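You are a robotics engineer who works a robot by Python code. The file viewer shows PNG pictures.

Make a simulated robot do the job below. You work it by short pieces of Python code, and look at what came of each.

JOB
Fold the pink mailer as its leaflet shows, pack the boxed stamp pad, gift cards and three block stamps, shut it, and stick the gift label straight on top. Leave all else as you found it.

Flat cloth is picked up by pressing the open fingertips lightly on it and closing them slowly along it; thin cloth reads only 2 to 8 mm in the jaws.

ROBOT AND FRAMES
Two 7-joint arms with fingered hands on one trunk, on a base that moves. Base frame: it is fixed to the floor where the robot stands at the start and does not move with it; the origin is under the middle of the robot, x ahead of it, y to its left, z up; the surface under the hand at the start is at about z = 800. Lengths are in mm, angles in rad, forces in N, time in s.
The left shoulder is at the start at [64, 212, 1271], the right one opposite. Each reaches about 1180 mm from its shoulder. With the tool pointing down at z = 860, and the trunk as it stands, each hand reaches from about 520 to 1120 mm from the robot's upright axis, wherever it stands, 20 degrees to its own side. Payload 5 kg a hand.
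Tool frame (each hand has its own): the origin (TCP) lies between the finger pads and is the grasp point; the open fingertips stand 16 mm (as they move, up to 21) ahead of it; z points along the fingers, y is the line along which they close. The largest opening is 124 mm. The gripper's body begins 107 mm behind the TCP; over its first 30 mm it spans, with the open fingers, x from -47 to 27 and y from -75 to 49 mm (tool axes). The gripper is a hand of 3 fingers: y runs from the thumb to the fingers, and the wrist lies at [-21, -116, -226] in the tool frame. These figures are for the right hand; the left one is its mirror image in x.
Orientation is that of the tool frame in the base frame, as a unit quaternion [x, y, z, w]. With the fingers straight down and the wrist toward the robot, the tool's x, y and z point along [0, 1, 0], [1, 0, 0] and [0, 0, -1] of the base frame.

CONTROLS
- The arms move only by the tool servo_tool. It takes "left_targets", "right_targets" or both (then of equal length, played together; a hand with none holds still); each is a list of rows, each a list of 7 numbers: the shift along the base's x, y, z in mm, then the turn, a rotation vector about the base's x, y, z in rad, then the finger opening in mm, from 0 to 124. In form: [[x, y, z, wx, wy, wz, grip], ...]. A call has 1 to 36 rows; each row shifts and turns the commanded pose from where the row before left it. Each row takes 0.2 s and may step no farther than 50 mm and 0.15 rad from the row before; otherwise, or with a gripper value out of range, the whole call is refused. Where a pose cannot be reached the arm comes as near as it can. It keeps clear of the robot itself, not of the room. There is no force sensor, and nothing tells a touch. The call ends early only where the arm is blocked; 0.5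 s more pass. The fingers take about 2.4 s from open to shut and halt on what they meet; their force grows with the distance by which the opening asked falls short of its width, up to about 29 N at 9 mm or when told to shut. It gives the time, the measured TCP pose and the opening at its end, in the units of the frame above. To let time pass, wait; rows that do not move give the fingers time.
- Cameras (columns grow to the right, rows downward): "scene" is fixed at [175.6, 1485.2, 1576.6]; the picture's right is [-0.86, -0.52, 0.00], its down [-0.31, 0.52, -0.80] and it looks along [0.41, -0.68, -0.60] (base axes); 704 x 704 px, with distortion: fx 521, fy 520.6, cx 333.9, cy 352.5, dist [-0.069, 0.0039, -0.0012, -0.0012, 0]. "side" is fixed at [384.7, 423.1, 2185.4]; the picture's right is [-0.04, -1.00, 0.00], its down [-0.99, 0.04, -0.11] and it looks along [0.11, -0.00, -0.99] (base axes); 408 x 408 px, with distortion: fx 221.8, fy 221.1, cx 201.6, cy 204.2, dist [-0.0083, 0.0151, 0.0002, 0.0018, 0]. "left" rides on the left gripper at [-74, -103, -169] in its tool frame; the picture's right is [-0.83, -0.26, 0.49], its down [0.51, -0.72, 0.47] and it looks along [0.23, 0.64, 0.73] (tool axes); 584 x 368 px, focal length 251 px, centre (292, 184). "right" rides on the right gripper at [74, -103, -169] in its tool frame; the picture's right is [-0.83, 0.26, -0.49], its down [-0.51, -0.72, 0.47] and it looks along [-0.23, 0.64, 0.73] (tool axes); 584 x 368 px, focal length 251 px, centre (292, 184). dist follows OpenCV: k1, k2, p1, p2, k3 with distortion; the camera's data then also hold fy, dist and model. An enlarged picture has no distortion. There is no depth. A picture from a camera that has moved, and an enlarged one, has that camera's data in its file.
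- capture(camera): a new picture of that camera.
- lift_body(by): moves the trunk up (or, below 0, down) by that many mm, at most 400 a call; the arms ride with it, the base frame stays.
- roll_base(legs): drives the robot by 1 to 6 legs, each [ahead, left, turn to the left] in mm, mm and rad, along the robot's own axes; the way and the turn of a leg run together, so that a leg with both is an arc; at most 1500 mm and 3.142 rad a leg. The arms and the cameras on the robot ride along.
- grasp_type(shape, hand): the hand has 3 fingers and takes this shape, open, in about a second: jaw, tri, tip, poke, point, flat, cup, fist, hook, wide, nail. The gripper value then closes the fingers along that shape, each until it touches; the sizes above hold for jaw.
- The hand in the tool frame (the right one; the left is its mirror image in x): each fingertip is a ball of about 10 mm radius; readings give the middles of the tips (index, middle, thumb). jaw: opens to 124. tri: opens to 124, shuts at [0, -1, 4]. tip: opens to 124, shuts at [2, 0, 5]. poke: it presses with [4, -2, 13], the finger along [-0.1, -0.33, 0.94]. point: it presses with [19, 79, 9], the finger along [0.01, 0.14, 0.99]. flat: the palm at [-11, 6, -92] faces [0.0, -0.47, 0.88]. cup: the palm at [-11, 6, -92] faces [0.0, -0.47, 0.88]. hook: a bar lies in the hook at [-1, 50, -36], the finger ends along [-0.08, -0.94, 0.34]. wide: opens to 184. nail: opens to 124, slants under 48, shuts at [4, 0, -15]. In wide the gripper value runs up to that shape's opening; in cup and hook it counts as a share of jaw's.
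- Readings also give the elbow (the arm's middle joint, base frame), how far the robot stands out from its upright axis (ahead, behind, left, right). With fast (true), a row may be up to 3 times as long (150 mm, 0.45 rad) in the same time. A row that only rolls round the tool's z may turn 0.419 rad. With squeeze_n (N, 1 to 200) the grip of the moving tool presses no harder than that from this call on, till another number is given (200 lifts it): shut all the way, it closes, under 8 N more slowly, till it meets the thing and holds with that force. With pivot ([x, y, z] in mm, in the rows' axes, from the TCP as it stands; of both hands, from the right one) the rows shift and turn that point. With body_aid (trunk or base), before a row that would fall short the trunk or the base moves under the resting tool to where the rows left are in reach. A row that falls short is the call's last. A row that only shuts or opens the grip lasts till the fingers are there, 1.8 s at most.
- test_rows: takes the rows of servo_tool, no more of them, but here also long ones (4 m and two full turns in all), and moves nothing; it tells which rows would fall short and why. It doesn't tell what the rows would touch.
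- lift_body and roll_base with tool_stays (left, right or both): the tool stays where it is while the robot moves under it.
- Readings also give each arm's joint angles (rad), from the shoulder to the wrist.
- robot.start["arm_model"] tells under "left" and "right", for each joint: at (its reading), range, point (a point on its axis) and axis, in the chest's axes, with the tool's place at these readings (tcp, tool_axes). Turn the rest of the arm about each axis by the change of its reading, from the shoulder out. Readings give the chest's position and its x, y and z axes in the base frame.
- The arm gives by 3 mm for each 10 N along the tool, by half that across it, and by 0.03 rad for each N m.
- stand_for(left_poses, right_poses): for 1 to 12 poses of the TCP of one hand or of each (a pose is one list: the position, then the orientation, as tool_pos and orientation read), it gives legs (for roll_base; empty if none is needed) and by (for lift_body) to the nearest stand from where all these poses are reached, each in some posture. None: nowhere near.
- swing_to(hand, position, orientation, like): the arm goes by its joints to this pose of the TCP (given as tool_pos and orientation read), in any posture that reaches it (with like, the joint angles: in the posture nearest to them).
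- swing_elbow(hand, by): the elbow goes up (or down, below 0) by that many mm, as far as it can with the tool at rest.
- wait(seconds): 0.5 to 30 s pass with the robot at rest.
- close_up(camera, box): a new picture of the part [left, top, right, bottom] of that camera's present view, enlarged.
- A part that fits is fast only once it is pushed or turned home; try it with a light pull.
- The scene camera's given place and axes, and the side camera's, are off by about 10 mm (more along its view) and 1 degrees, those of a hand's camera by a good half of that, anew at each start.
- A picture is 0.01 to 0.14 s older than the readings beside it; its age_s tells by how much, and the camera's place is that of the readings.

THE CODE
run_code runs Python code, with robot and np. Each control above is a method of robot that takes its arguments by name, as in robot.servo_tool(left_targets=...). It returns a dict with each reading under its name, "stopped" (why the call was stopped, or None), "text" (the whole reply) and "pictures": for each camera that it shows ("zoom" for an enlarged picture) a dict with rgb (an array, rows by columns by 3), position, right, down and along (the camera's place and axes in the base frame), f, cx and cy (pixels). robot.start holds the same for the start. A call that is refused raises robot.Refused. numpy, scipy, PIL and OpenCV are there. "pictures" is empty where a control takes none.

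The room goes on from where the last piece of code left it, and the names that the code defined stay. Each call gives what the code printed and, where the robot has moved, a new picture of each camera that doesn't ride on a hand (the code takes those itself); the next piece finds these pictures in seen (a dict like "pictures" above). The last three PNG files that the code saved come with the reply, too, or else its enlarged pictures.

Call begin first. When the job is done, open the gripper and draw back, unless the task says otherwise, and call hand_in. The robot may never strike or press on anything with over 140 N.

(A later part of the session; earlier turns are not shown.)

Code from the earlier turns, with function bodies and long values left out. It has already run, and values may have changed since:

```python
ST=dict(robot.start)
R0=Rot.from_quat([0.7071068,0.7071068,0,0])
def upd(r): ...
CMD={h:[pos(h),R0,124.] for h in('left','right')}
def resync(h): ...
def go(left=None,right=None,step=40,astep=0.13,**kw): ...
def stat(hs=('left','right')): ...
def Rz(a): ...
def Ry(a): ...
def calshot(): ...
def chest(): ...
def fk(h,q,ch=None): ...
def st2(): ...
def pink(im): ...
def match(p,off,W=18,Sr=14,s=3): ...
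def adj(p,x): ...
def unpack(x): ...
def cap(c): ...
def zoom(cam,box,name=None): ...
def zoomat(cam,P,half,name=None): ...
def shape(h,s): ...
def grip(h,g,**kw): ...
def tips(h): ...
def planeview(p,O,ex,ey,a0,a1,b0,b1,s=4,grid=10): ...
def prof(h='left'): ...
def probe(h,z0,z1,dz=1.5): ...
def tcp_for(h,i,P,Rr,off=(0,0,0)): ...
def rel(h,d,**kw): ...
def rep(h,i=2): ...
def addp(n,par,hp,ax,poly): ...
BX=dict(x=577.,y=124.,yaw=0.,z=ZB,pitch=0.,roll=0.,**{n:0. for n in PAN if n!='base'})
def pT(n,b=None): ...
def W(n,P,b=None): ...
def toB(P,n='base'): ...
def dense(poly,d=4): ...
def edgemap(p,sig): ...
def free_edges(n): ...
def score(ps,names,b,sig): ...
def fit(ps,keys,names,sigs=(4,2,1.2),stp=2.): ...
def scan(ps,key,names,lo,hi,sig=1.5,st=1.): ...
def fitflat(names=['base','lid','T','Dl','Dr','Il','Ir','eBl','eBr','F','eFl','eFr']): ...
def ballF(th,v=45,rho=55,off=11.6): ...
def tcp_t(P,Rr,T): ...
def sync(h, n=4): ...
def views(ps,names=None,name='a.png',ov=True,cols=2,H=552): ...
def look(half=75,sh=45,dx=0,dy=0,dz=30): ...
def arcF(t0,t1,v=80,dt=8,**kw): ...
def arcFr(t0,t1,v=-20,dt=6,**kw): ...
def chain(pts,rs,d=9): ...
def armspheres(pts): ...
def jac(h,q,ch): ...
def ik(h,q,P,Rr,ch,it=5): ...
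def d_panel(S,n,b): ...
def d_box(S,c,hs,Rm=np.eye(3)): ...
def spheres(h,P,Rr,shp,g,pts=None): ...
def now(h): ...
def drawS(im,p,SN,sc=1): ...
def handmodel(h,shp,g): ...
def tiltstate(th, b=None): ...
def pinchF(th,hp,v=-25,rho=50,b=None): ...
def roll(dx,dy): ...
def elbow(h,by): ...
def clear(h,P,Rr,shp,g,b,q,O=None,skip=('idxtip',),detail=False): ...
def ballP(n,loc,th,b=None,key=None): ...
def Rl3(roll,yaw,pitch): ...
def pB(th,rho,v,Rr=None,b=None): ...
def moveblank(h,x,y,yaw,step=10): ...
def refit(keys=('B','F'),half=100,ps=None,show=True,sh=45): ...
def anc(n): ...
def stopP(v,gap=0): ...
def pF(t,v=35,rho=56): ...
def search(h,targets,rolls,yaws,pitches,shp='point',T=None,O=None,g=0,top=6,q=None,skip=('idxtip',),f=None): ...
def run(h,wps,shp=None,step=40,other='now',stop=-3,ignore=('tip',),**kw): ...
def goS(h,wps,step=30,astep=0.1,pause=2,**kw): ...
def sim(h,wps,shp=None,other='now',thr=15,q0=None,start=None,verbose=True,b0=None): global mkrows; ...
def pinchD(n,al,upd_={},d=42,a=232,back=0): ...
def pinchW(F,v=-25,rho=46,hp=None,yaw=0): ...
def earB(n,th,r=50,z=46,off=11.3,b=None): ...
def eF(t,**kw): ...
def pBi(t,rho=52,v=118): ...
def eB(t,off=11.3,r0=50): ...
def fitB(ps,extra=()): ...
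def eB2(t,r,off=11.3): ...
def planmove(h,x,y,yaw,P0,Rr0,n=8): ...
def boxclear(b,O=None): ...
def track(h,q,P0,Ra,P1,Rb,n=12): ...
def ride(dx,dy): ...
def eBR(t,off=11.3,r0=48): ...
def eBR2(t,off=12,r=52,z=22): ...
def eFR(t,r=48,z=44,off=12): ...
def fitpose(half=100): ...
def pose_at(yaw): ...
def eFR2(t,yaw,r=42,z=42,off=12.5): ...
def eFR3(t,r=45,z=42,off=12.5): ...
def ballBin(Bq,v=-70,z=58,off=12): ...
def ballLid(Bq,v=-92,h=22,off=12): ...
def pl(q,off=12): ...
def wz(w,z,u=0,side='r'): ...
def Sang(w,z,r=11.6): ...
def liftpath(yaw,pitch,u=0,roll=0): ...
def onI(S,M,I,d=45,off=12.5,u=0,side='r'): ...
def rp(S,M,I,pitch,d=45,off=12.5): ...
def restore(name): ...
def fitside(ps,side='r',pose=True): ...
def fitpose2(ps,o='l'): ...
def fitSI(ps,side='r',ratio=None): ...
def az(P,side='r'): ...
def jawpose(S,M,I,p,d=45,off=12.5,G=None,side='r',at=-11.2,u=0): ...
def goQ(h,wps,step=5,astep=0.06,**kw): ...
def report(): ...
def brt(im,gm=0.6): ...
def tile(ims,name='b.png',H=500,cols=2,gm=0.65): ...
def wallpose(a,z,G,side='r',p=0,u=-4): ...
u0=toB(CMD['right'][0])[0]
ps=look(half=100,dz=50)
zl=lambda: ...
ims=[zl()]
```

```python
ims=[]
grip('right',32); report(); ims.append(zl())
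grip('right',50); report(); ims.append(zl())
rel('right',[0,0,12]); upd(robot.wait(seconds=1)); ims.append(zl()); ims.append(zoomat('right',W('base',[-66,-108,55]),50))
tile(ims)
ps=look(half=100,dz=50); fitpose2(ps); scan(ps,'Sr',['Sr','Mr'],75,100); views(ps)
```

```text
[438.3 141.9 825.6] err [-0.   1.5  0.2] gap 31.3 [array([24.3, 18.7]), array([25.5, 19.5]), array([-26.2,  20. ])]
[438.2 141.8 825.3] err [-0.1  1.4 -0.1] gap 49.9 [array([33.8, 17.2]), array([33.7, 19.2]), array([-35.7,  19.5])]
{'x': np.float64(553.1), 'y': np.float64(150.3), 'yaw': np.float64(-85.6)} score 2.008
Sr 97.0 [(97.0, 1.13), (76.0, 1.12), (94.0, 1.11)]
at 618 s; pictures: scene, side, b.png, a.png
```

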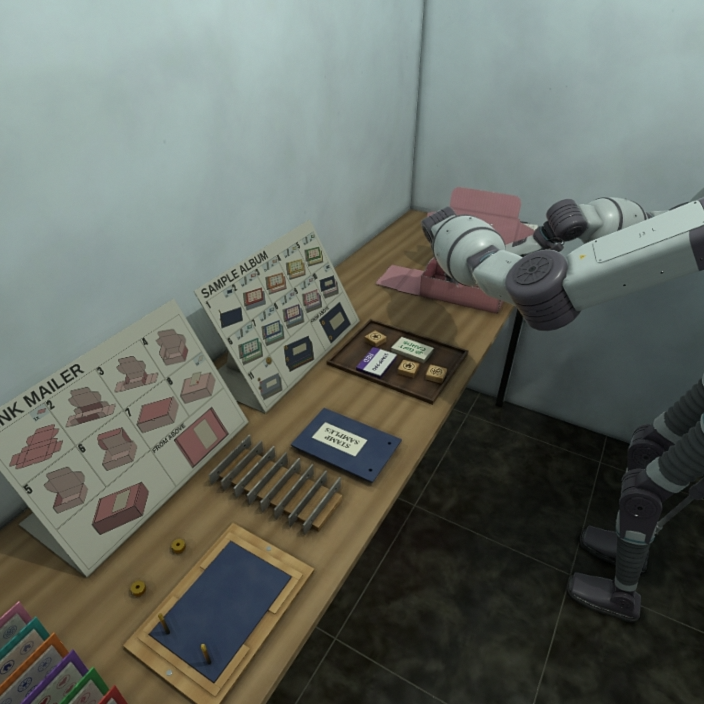

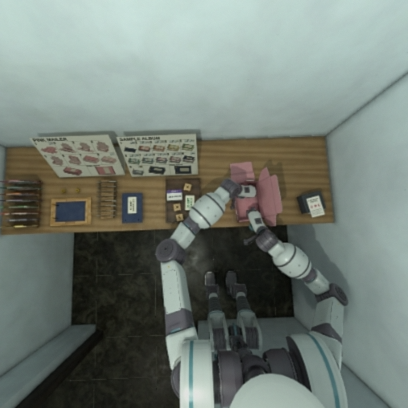

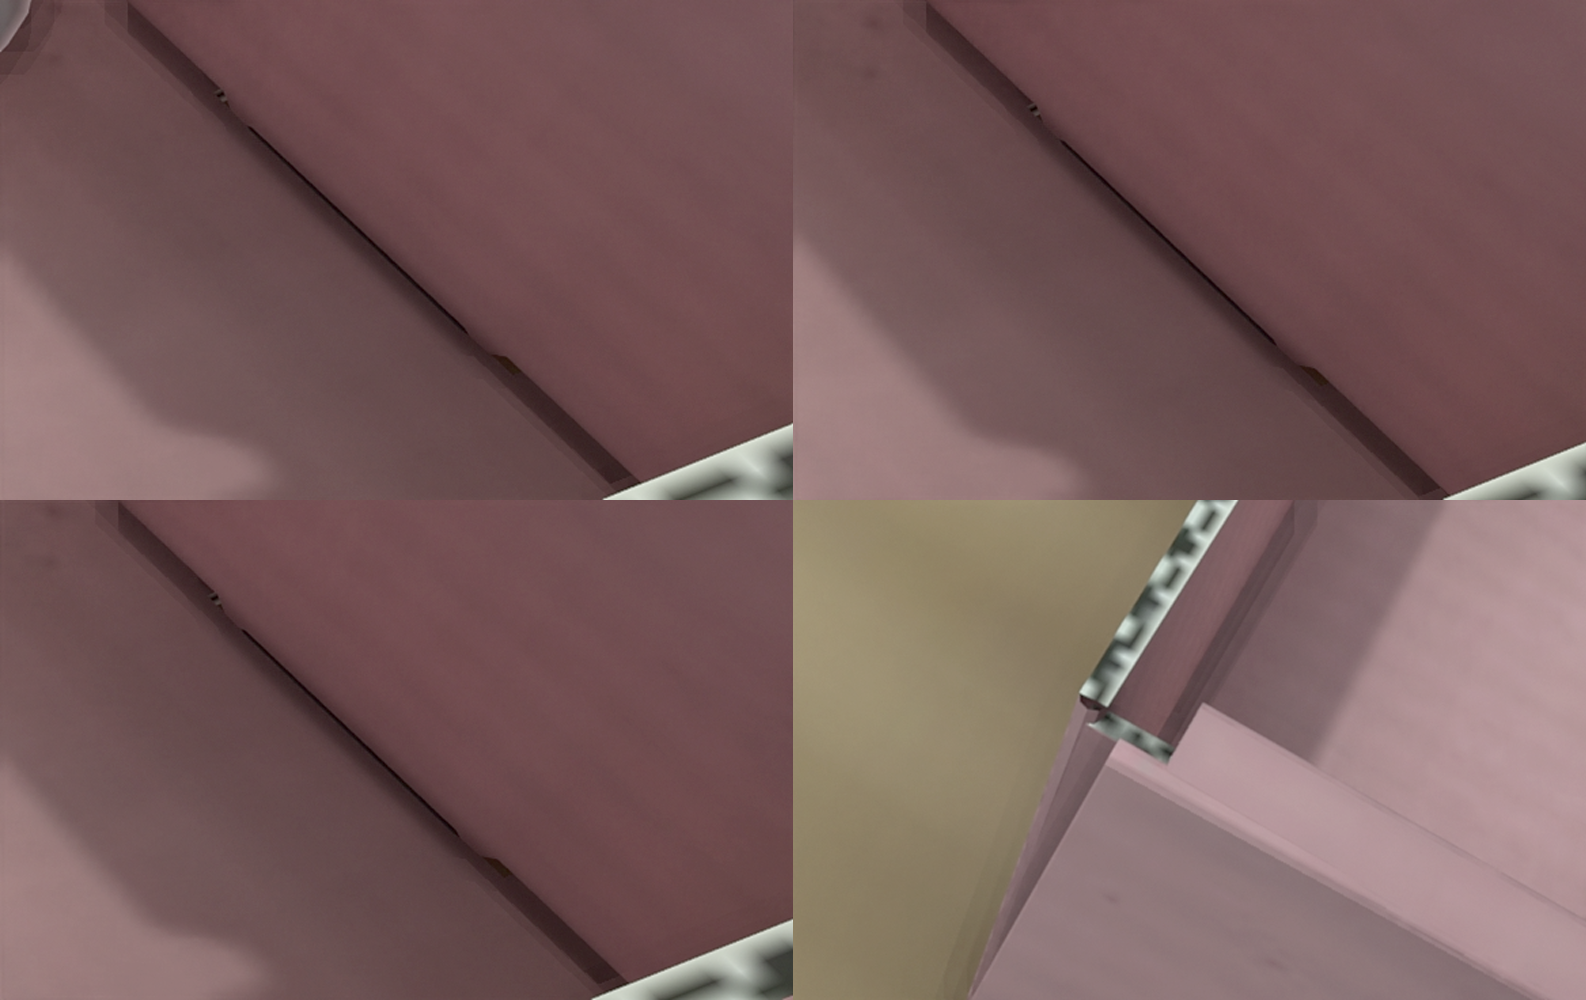

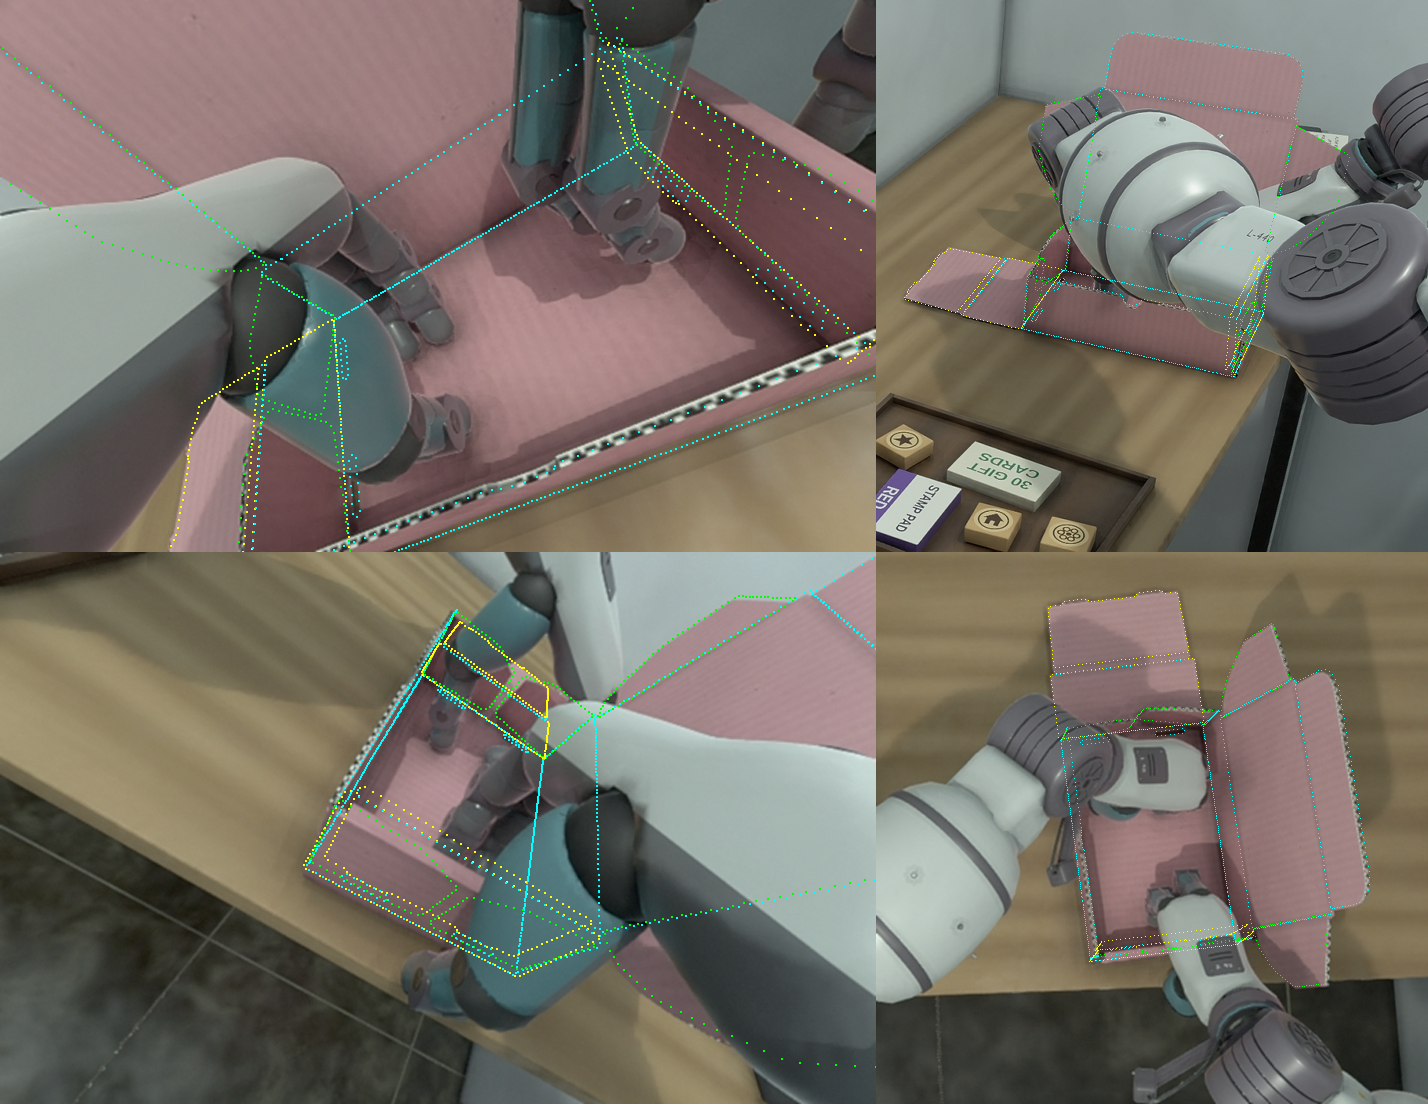

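```python
BX.update(Sr=90,Mr=90,Ir=90,eFr=90,eBr=90)
c=CMD['right'][0].copy()
wr=[(np.r_[c[:2],905],CMD['right'][1],50),((360,135,915),Rz(0)*Ry(-8)*R0,44),((300,40,915),Rz(-3)*Ry(-10)*R0,44),((295,-45,915),Rz(-5)*Ry(-10)*R0,44)]
s=sim('right',wr); goS('right',wr[:2],step=25)
ps=look(half=100,dz=50); fit(ps,['x','y','yaw'],['base','Il','Sl','Sr','Mr'],sigs=(3,2,1.2)); scan(ps,'F',['F','eFl'],75,100); fit(ps,['B','lid'],['lid','T','Dl','Dr']); views(ps)
tile([zoomat('left',W('base',[38,-107,3]),40),zoomat('side',W('base',[0,-107,40]),14)])
```

```text
0 elb [  48 -215 1012] q [ 0.5  0.7 -0.7  2.2  0.3 -1.5  0.8]  idxtip/Ir:14 midtip/Ir:14 idx/Ir:15
1 elb [ -26 -241 1010] q [ 0.3  0.7 -0.7  2.4  0.  -1.4  1. ]  
2 elb [-110 -335 1105] q [ 0.   1.  -0.5  2.5 -0.  -1.3  1.1]  arm/rwall:-13
3 elb [-122 -392 1226] q [-0.2  1.3 -0.3  2.5  0.  -1.1  1.4]  arm/rwall:-70
{'x': np.float64(552.7), 'y': np.float64(149.5), 'yaw': np.float64(-85.5)} score 1.966
F 87.0 [(87.0, 2.18), (84.0, 1.86), (95.0, 1.45)]
{'B': np.float64(90.0), 'lid': np.float64(-11.7)} score 1.662
at 621 s; pictures: scene, side, a.png, b.png
```

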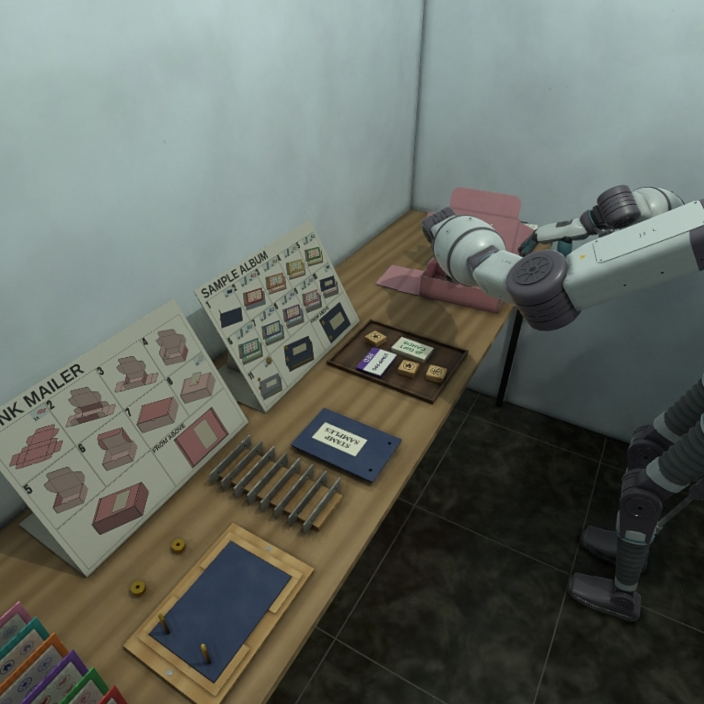

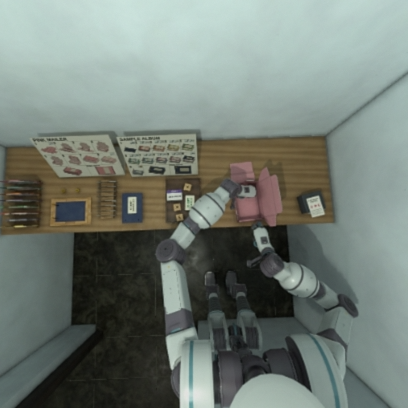

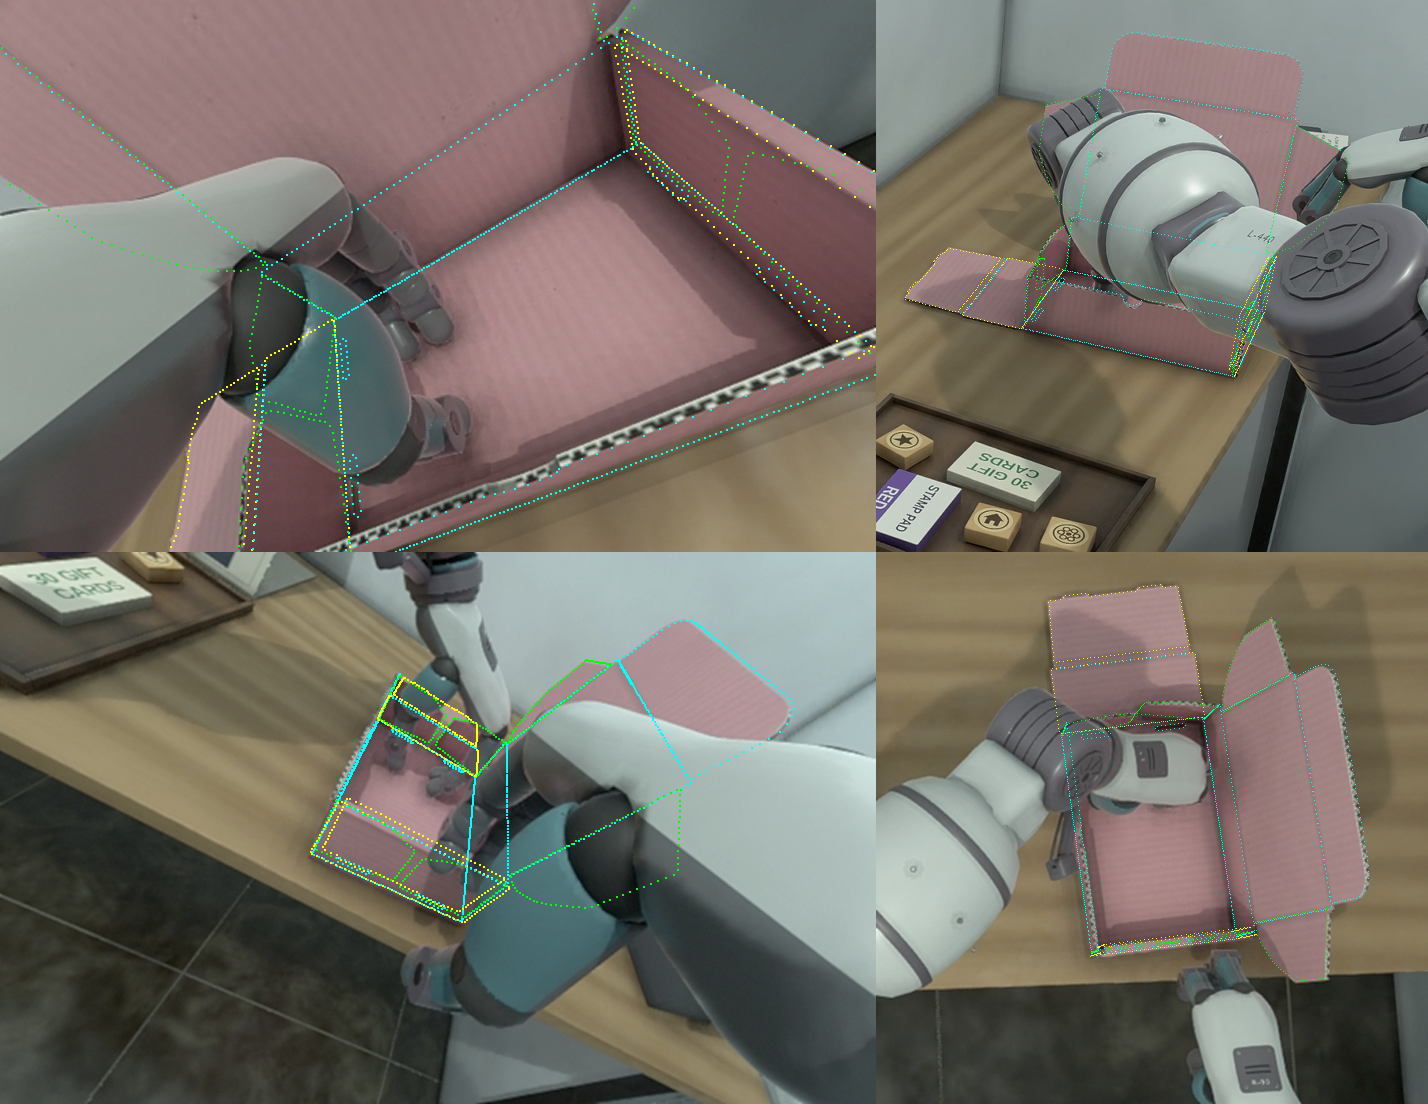

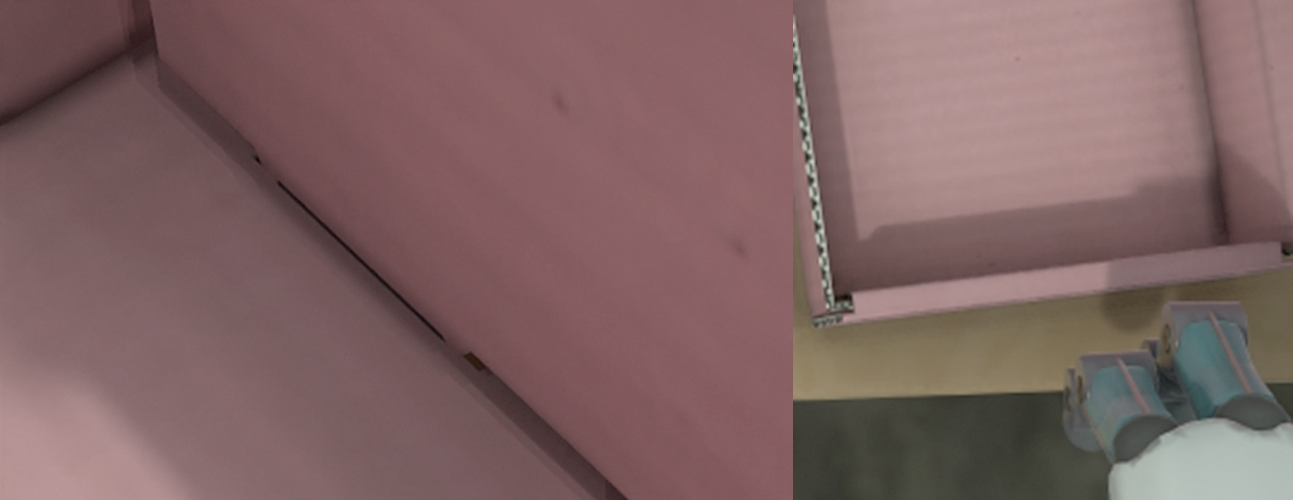

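```python
print(ST['right_elbow'])
elbow('right',-85); stat(); print(ST['right_elbow'])
wr=[((305,60,915),Rz(-3)*Ry(-10)*R0,44),((295,-45,915),Rz(-5)*Ry(-10)*R0,44)]
s=sim('right',wr)
```

```text
[-26.9, -243.0, 1012.2]
right elbow [-104.3, -124.7, 931.3] [0.082, 0.436, -0.391, 2.386, -0.035, -1.442, 0.581]
left t 622.0 pos [592.  160.8 818.5] err [0.8 0.1 4.5] aerr [ 0.004 -0.002 -0.001] gap 30.1 q [1.094, 0.267, -1.197, 1.187, 1.372, -0.993, -0.773]
right t 622.0 pos [360.6 135.1 914.2] err [ 0.6  0.1 -0.8] aerr [ 0.001 -0.003  0.003] gap 45.6 q [0.082, 0.436, -0.391, 2.386, -0.035, -1.442, 0.581]
[-104.3, -124.7, 931.3]
0 elb [-197 -186  972] q [-0.2  0.6 -0.2  2.5 -0.  -1.3  0.6]  
1 elb [-247 -253 1040] q [-0.3  0.7  0.1  2.5  0.2 -1.1  0.7]
at 622 s; pictures: scene, side
```

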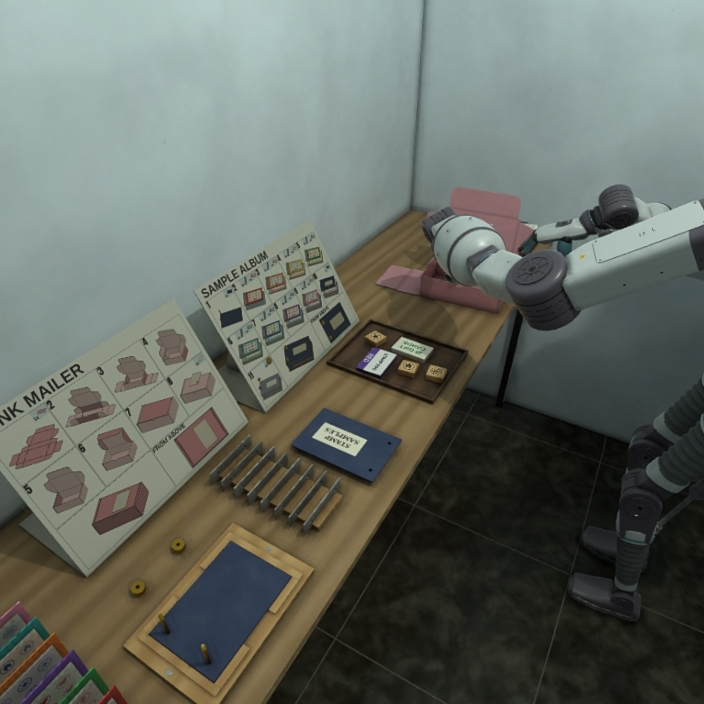

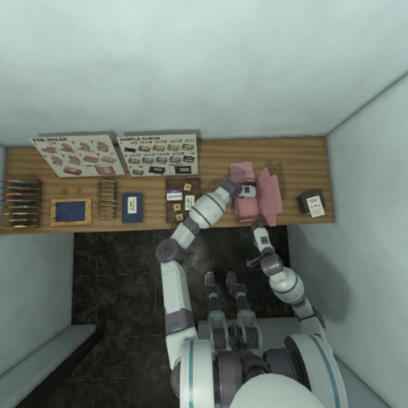

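```python
goS('right',wr,step=30)
P,R=pinchW(BX['F'],v=35,yaw=-3); c=CMD['left'][0].copy()
w=[(np.r_[c[:2],908],CMD['left'][1],30),(np.r_[P[:2],910],R,34),(P,R,34)]
s=sim('left',w+planmove('left',545,150,12,P,R,n=4))
print([boxclear({**BX,**x[3]}) for x in planmove('left',545,150,12,P,R,n=4)])
goS('left',w[:2],step=20); 
ps=look(half=100,dz=50); fit(ps,['x','y','yaw'],['base','Il','Sl','Sr','Mr'],sigs=(3,2,1.2)); scan(ps,'F',['F','eFl'],75,100); views(ps)
```

```text
0 elb [ 297  603 1133] q [ 1.2  0.3 -1.2  1.3  1.4 -1.1 -0.7]  idxtip/base:9 midtip/base:9 idxtip/table:10 midtip/table:10 thtip/base:11 thtip/table:12
1 elb [ 269  661 1124] q [ 1.1  0.4 -1.1  1.4  1.5 -1.1 -0.9]  
2 elb [ 260  647 1102] q [ 1.1  0.4 -1.1  1.3  1.5 -1.  -1. ]  thtip/F:14 idxtip/F:14
3 elb [ 217  701 1084] q [ 1.   0.5 -1.1  1.6  1.1 -0.9 -0.3]  idxtip/F:-3 thtip/F:-2 midtip/F:-2 idx/F:1 th/F:5 mid/F:11
4 elb [ 171  694 1035] q [ 0.8  0.5 -1.1  1.8  0.5 -1.   0.4]  thtip/F:-4 idxtip/F:-3 midtip/F:-2 idx/F:1 th/F:3 mid/F:11
5 elb [137 634 983] q [ 0.7  0.4 -1.   1.9  0.1 -1.3  0.8]  thtip/F:-4 idxtip/F:-3 midtip/F:-2 idx/F:1 th/F:3 mid/F:11
6 elb [122 544 951] q [ 0.6  0.2 -1.   1.8 -0.2 -1.6  1.1]  thtip/F:-4 idxtip/F:-3 midtip/F:-2 idx/F:1 th/F:3 mid/F:11
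[{'disp': 190, 'tray': 98, 'album': 112}, {'disp': 151, 'tray': 36, 'album': 90}, {'disp': 150, 'tray': 14, 'album': 95}, {'disp': 196, 'tray': 14, 'album': 182}]
{'x': np.float64(553.0), 'y': np.float64(150.0), 'yaw': np.float64(-85.8)} score 2.26
F 87.0 [(87.0, 1.95), (85.0, 1.78), (97.0, 1.37)]
at 628 s; pictures: scene, side, a.png
```

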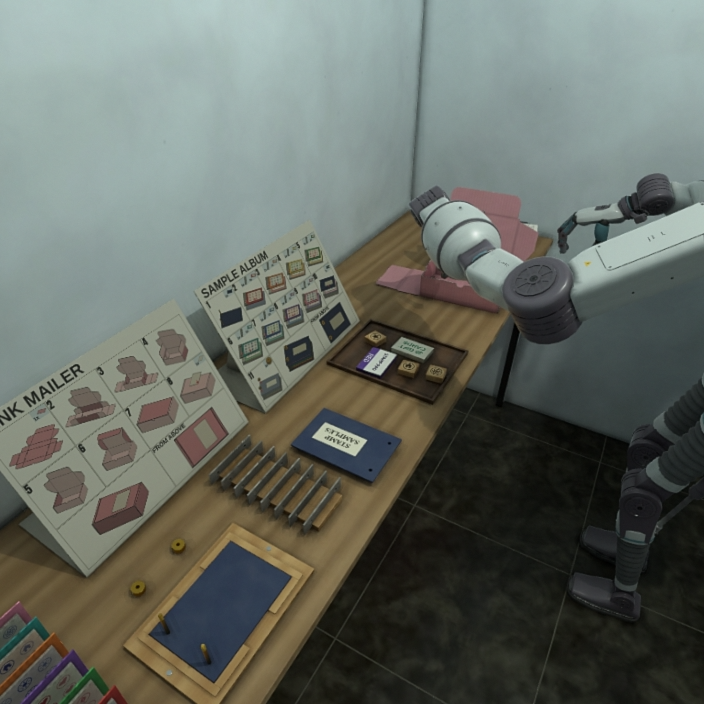

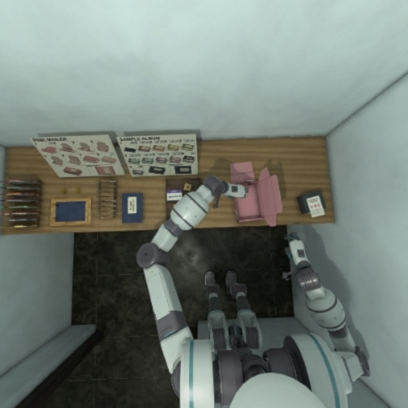

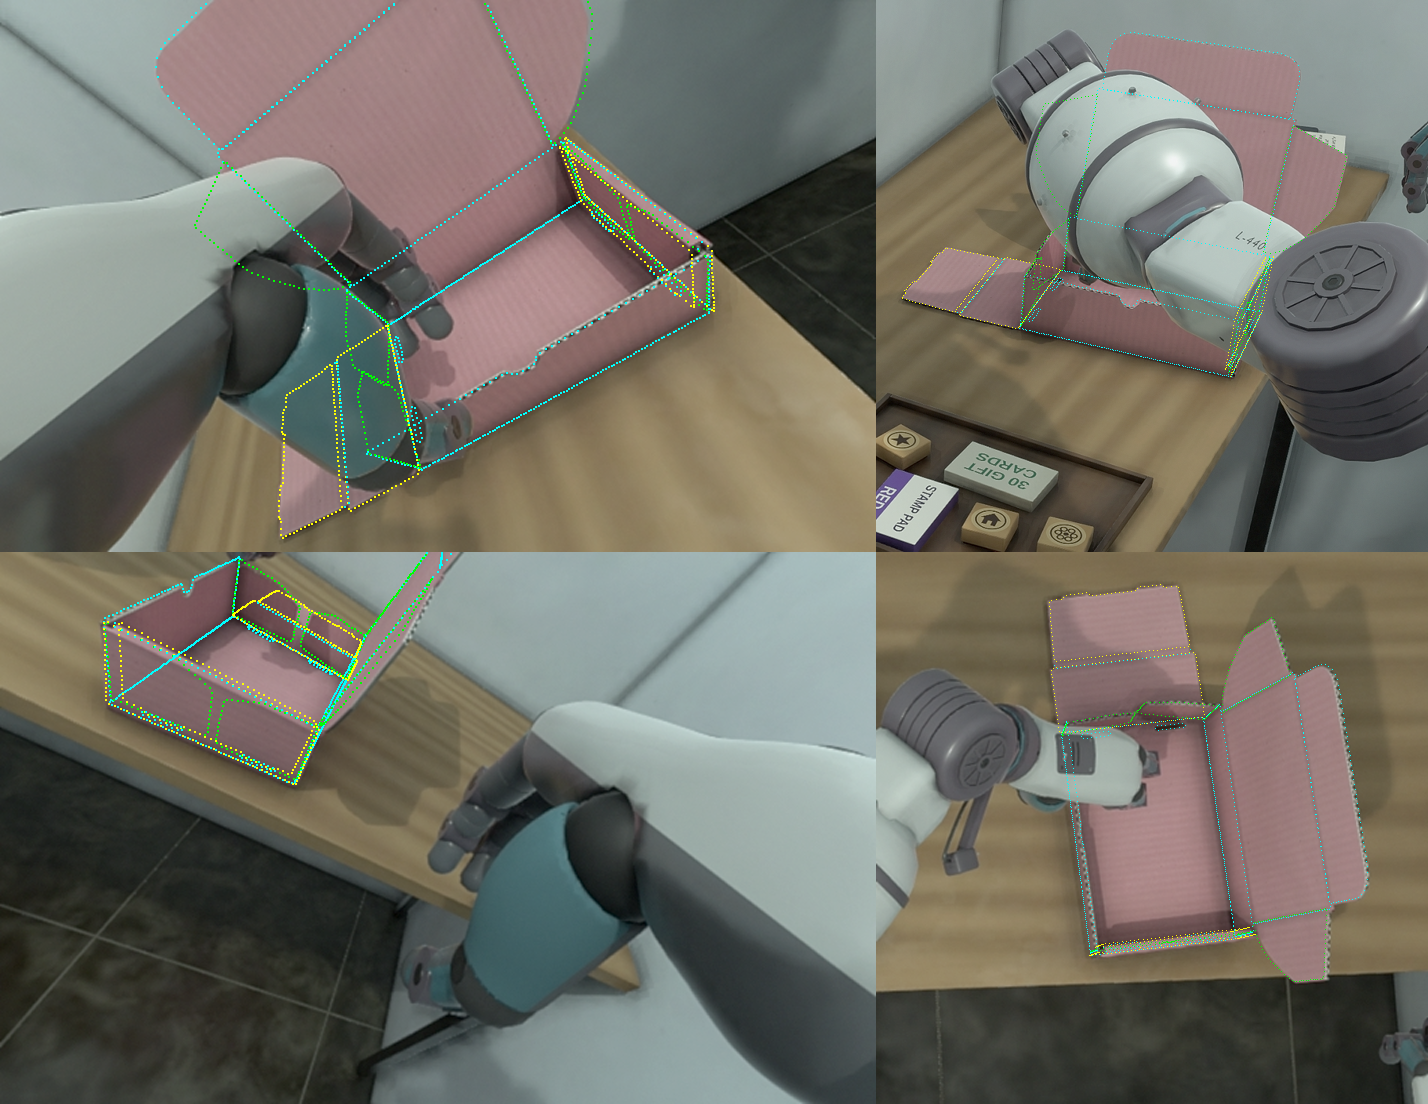

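```python
P,R=pinchW(BX['F'],v=35,yaw=-3)
goS('left',[(P,R,34)],step=20); grip('left',0,squeeze_n=10); rel('left',[0,0,1.2])
print(moveblank('left',550,125,-45)); print(moveblank('left',535,125,8)); rel('left',[0,0,-1.2]); grip('left',36)
rel('left',[-3,0,62],step=20)
FIX=['base','Il','Sl','Sr','Mr']
ps=look(half=100,dz=50); fit(ps,['x','y','yaw'],FIX); scan(ps,'F',['F','eFl'],75,100); views(ps)
```

```text
0 elb [ 195  684 1049] q [ 0.9  0.5 -1.1  1.7  0.7 -0.9  0.2]  thtip/F:-7 idxtip/F:-3 midtip/F:-2 th/F:-0 idx/F:1 mid/F:11
True
0 elb [126 541 951] q [ 0.6  0.2 -1.   1.8 -0.2 -1.6  1.1]  thtip/F:-10 th/F:-3 idxtip/F:-3 midtip/F:-2 idx/F:1 mid/F:11
True
{'x': np.float64(533.7), 'y': np.float64(121.2), 'yaw': np.float64(4.8)} score 2.384
F 84.0 [(84.0, 2.35), (87.0, 2.19), (92.0, 1.52)]
at 644 s; pictures: scene, side, a.png
```

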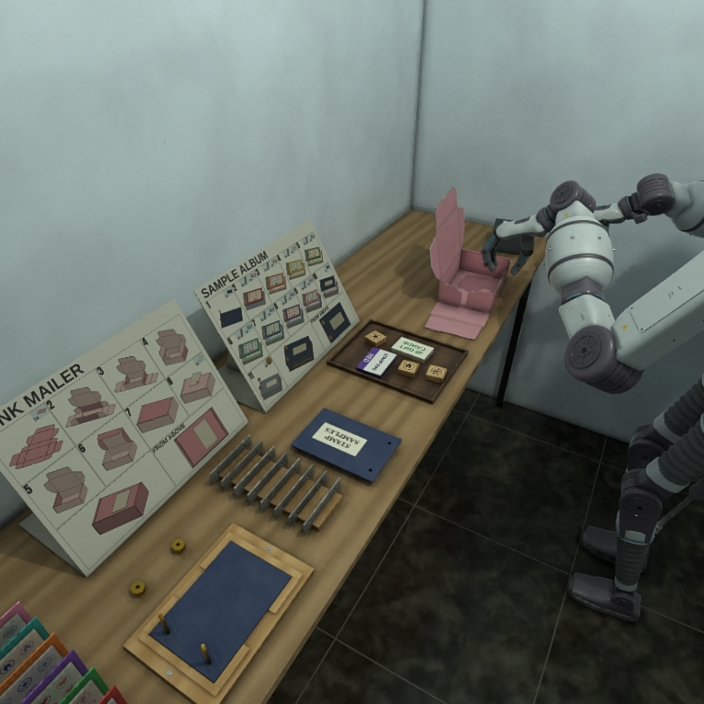

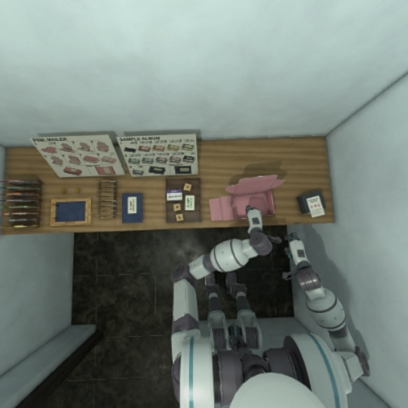

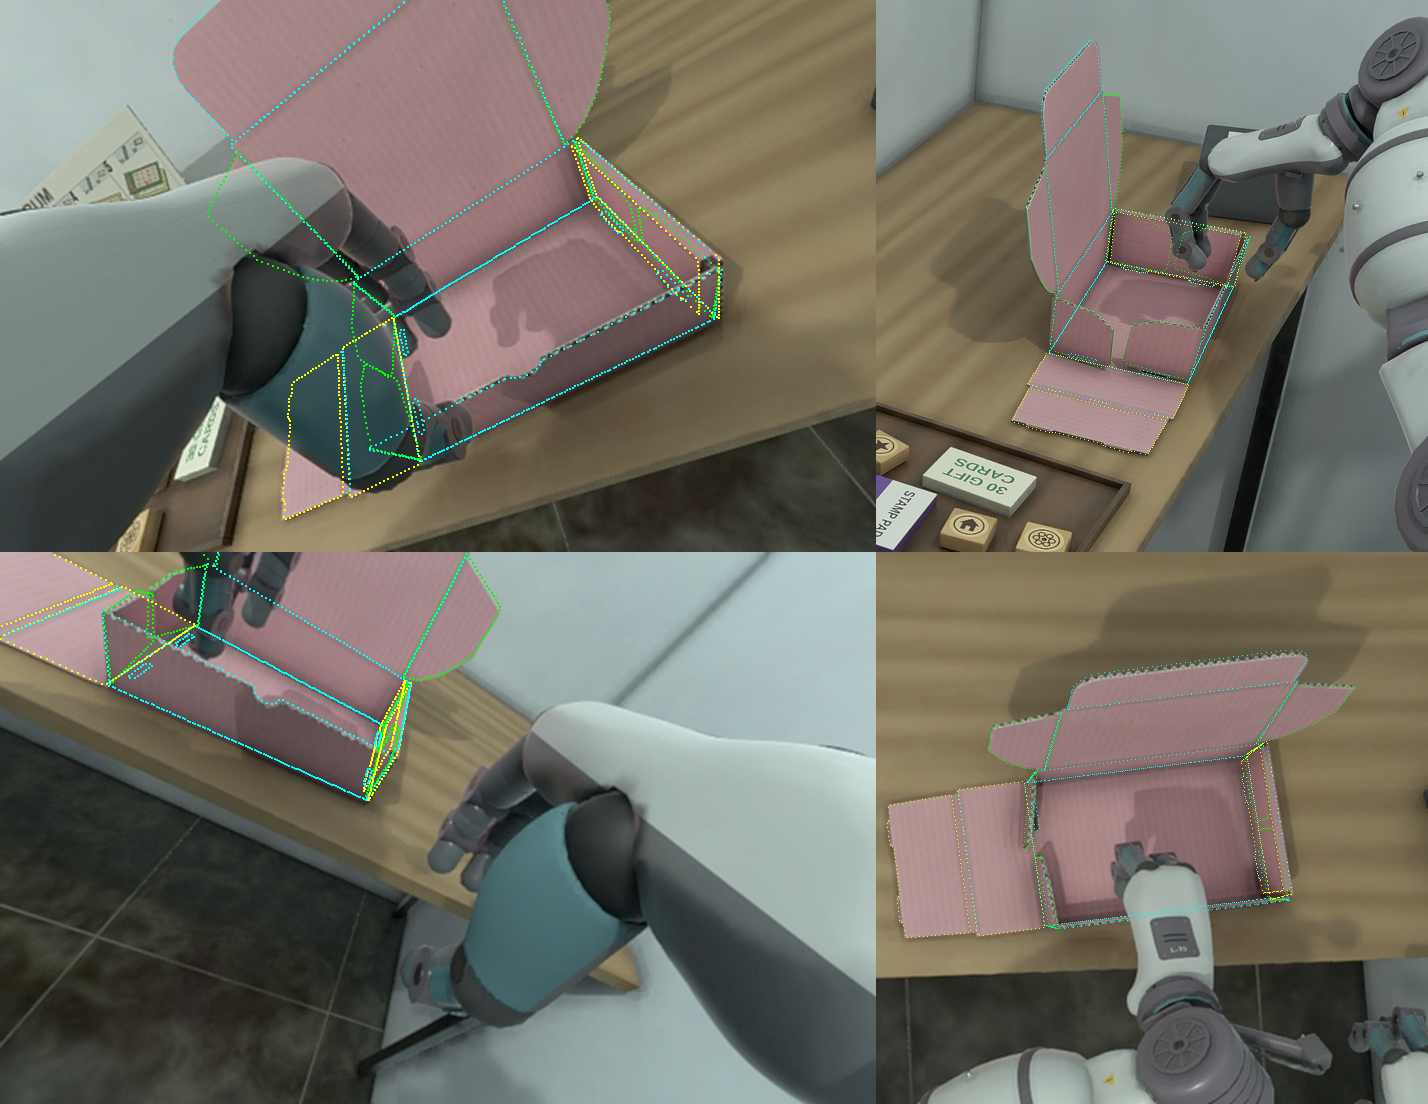

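```python
wl=[((400,300,950),Rz(-5)*Ry(-8)*R0,36),((330,480,950),Rz(-5)*Ry(-10)*R0,36),((300,590,920),Rz(3)*Ry(-10)*R0,36)]
sL=sim('left',wl)
P,R=pinchW(BX['F'],v=-30,yaw=3)
wr=[((380,30,925),Rz(2)*Ry(-8)*R0,36),(P+[-3,0,62],R,36),(P,R,36)]
m1=planmove('right',535,135,42,P,R,n=3)
b_=dict(BX); BX.update(x=535,y=135,yaw=42); m2=planmove('right',548,275,86,m1[-1][0],m1[-1][1],n=5); BX.update(b_)
s=sim('right',wr+m1+m2,other=sL['S'])
print([boxclear({**BX,**x[3]},sL['S']) for x in m1+m2])
```

```text
0 elb [ 86 705 986] q [ 0.6  0.5 -0.9  2.3  0.  -1.6  0.9]  
1 elb [ -48  893 1120] q [ 0.3  1.1 -0.7  2.5  0.1 -1.3  1.1]  
2 elb [ -93  953 1253] q [-0.   1.4 -0.5  2.5  0.  -1.1  1.4]  
0 elb [-114 -229  991] q [ 0.   0.7 -0.2  2.4  0.2 -1.3  0.6]  
1 elb [ -28 -190  970] q [ 0.3  0.6 -0.4  2.2  0.3 -1.3  0.5]  
2 elb [ -50 -182  961] q [ 0.2  0.6 -0.4  2.1  0.2 -1.2  0.5]  thtip/F:15
3 elb [ -33 -226  994] q [ 0.3  0.7 -0.4  2.   0.5 -1.   0.3]  idxtip/F:-3 thtip/F:-2 midtip/F:-2 idx/F:1 th/F:4 mid/F:12
4 elb [  -7 -259 1028] q [ 0.3  0.8 -0.5  2.   0.7 -0.9  0. ]  idxtip/F:-3 thtip/F:-3 midtip/F:-2 idx/F:1 th/F:4 mid/F:12
5 elb [  24 -274 1054] q [ 0.5  0.8 -0.5  1.9  1.  -0.9 -0.3]  idxtip/F:-3 thtip/F:-3 midtip/F:-2 idx/F:1 th/F:4 mid/F:12
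6 elb [  56 -260 1053] q [ 0.5  0.8 -0.6  1.8  1.2 -0.9 -0.5]  idxtip/F:-3 thtip/F:-2 midtip/F:-2 idx/F:1 th/F:4 mid/F:12
7 elb [  89 -239 1051] q [ 0.6  0.7 -0.6  1.7  1.3 -1.  -0.7]  idxtip/F:-3 thtip/F:-2 midtip/F:-2 idx/F:1 th/F:4 mid/F:12
8 elb [ 123 -213 1050] q [ 0.7  0.7 -0.7  1.6  1.4 -1.1 -0.8]  idxtip/F:-3 thtip/F:-2 midtip/F:-2 idx/F:1 th/F:4 mid/F:12
9 elb [ 159 -182 1051] q [ 0.8  0.6 -0.7  1.5  1.4 -1.2 -1. ]  idxtip/F:-3 thtip/F:-2 midtip/F:-2 idx/F:1 th/F:4 mid/F:12
10 elb [ 194 -146 1057] q [ 0.9  0.5 -0.8  1.4  1.5 -1.3 -1.1]  idxtip/F:-3 thtip/F:-2 midtip/F:-2 idx/F:1 th/F:4 mid/F:12
[{'disp': 168, 'tray': 40, 'album': 221, 'other': 256}, {'disp': 161, 'tray': 45, 'album': 257, 'other': 254}, {'disp': 161, 'tray': 64, 'album': 284, 'other': 250}, {'disp': 192, 'tray': 75, 'album': 271, 'other': 236}, {'disp': 228, 'tray': 83, 'album': 244, 'other': 229}, {'disp': 269, 'tray': 81, 'album': 206, 'other': 223}, {'disp': 312, 'tray': 78, 'album': 162, 'other': 208}, {'disp': 354, 'tray': 70, 'album': 124, 'other': 197}]
at 644 s; pictures: none, as the robot has not moved
```

```python
goS('left',wl[:2],step=35,pause=0)
print([boxclear({**BX,**x[3]},now('left'))['other'] for x in m1+m2])
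goS('right',wr,step=25); grip('right',0,squeeze_n=10); rel('right',[0,0,1.2])
print(moveblank('right',535,135,42)); print(ST['right_elbow'])
ps=look(half=100,dz=50); fit(ps,['x','y','yaw'],FIX); 
print(moveblank('right',548,275,87)); rel('right',[0,0,-1.2]); print(ST['right_elbow'])
ps=look(half=100,dz=50); fit(ps,['x','y','yaw'],FIX); scan(ps,'F',['F','eFl'],75,100); fit(ps,['B','lid'],['lid','T','Dl','Dr']); views(ps)
```

```text
[183, 184, 179, 163, 135, 112, 94, 82]
0 elb [  23 -273 1053] q [ 0.4  0.8 -0.5  1.9  1.  -0.9 -0.3]  thtip/F:-6 idxtip/F:-3 midtip/F:-1 th/F:0 idx/F:1 mid/F:12
True
[21.3, -271.3, 1052.7]
{'x': np.float64(541.0), 'y': np.float64(131.3), 'yaw': np.float64(38.2)} score 2.701
0 elb [ 204 -138 1061] q [ 0.9  0.5 -0.8  1.3  1.5 -1.3 -1.2]  thtip/F:-9 idxtip/F:-4 th/F:-3 midtip/F:-1 idx/F:1 mid/F:12
True
[204.4, -136.4, 1059.1]
{'x': np.float64(546.2), 'y': np.float64(272.8), 'yaw': np.float64(89.0)} score 2.411
F 85.0 [(85.0, 1.95), (96.0, 1.48)]
{'B': np.float64(87.9), 'lid': np.float64(-9.0)} score 1.944
at 662 s; pictures: scene, side, a.png
```

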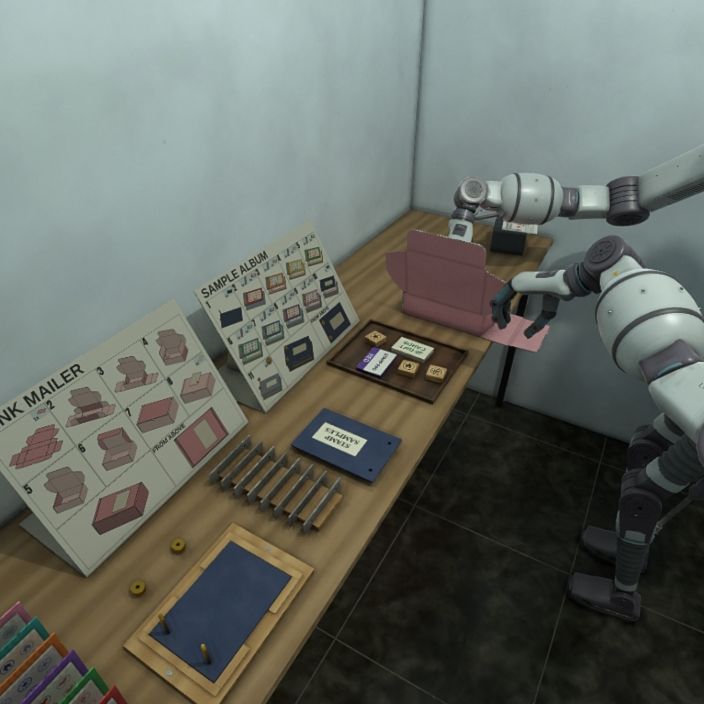

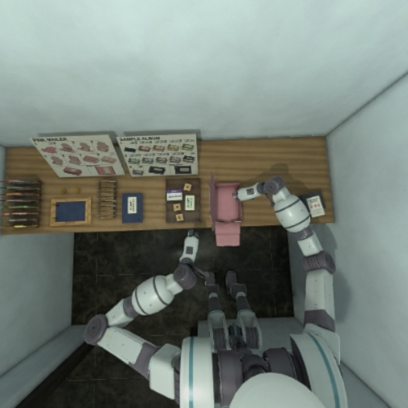

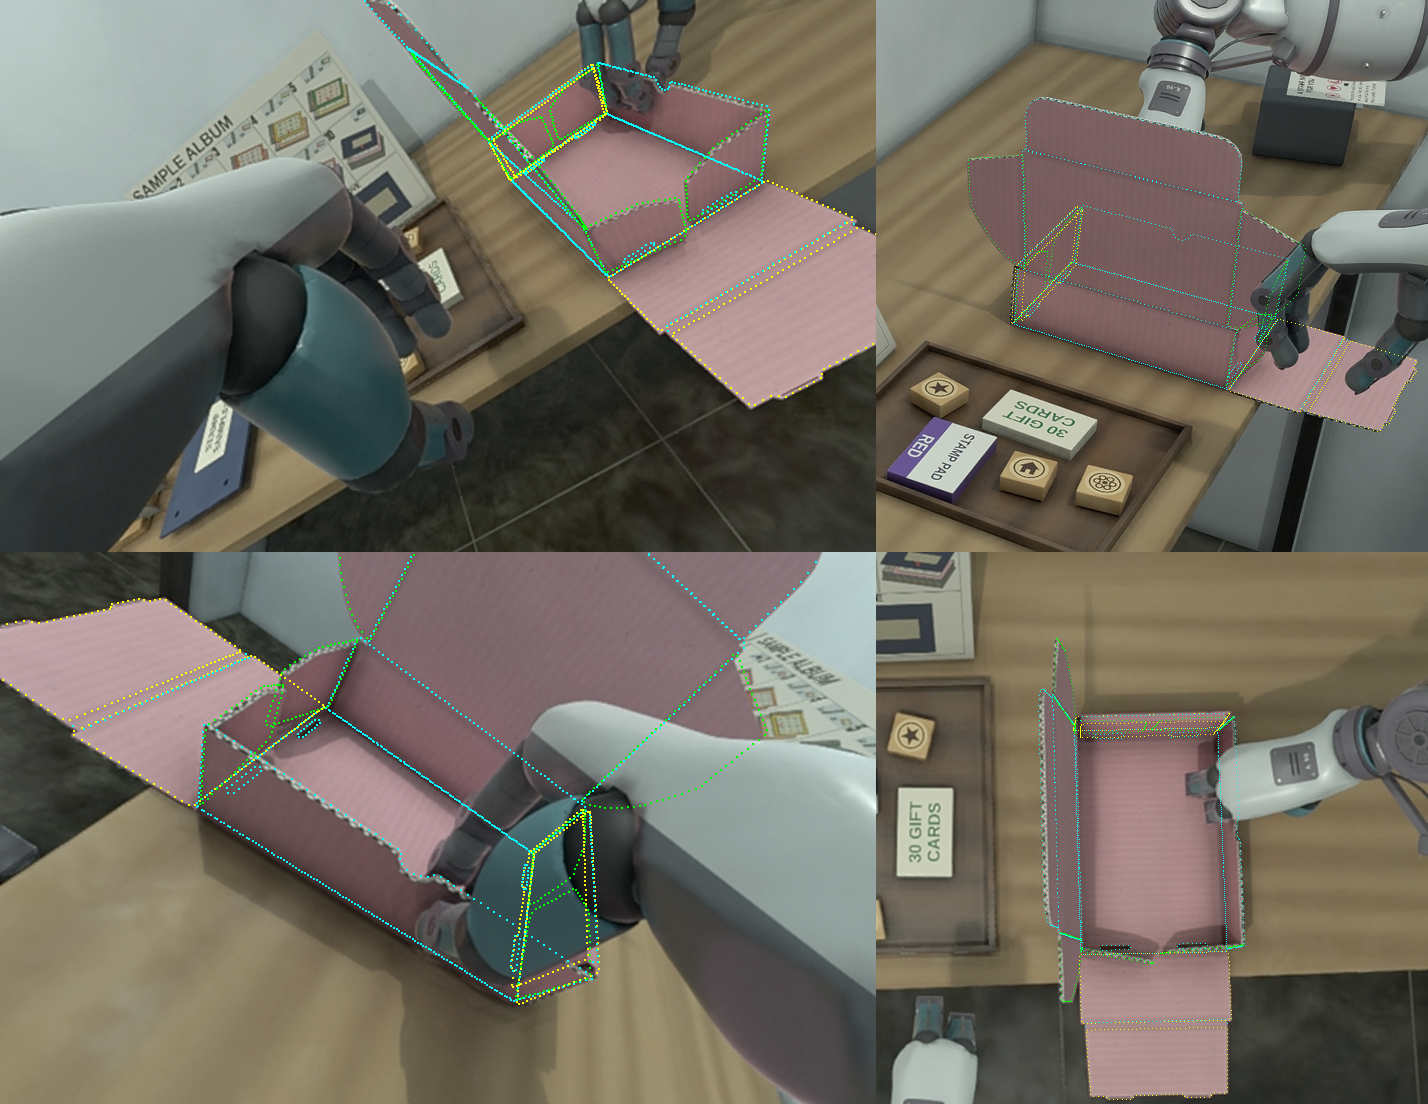

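```python
grip('right',30,squeeze_n=200); rel('right',[0,0,58],step=20)
gl,gr=CMD['left'][2],CMD['right'][2]
r=upd(robot.roll_base(legs=[[0,-85,0]],tool_stays='both')); print(r.get('stopped')); resync('left');resync('right'); CMD['left'][2]=gl;CMD['right'][2]=gr; sync('left');sync('right'); stat(); print(ST['robot x, y, heading'],ST['left_elbow'],ST['right_elbow'])
ps=look(half=100,dz=50); fit(ps,['x','y','yaw'],FIX); scan(ps,'F',['F','eFl'],75,100); fit(ps,['B','lid'],['lid','T','Dl','Dr']); scan(ps,'eFl',['eFl'],60,110); scan(ps,'eBl',['eBl'],60,110)
Rh=Rz(BX['yaw']-3)*R0; Ph=W('base',[-5,-45,0])
wh=[(np.r_[Ph[:2],908],Rh,30),(np.r_[Ph[:2],828],Rh,30),(np.r_[Ph[:2],814],Rh,30)]
sH=sim('right',wh)
```

```text
None
left t 669.8 pos [330.6 481.7 948.7] err [ 0.  -0.   0.3] aerr [ 0. -0.  0.] gap 34.9 q [0.122, 1.34, -0.539, 2.463, 0.208, -0.99, 1.204]
right t 669.8 pos [573.6 195.1 908.9] err [ 0.1 -0.1 -0.2] aerr [0. 0. 0.] gap 29.0 q [0.948, 0.401, -0.803, 1.386, 1.449, -1.323, -1.04]
[-116.0, 189.5, 0.001] [-76.2, 861.4, 1239.2] [234.7, -186.0, 1068.7]
{'x': np.float64(545.8), 'y': np.float64(273.5), 'yaw': np.float64(89.2)} score 2.516
F 85.0 [(85.0, 2.16), (76.0, 1.31)]
{'B': np.float64(88.4), 'lid': np.float64(-9.3)} score 1.946
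eFl 89.0 [(89.0, 2.19), (86.0, 2.16), (92.0, 2.06)]
eBl 82.0 [(82.0, 2.23), (78.0, 2.1), (74.0, 2.0)]
0 elb [ 264 -128 1081] q [ 1.   0.3 -0.9  1.3  1.2 -1.3 -0.8]  
1 elb [ 249 -114 1058] q [ 1.   0.3 -0.9  1.2  1.2 -1.2 -0.9]  idxtip/base:11 midtip/base:11 idxtip/table:12 midtip/table:12 thtip/base:13 thtip/table:14
2 elb [ 247 -110 1054] q [ 1.   0.2 -0.9  1.2  1.2 -1.2 -0.9]  idxtip/base:-3 midtip/base:-3 idxtip/table:-2 midtip/table:-2 thtip/base:-1 thtip/table:0 mid/base:10 mid/table:12 idx/base:15
at 670 s; pictures: scene, side, 1406_zoom.png, 1409_zoom.png
```

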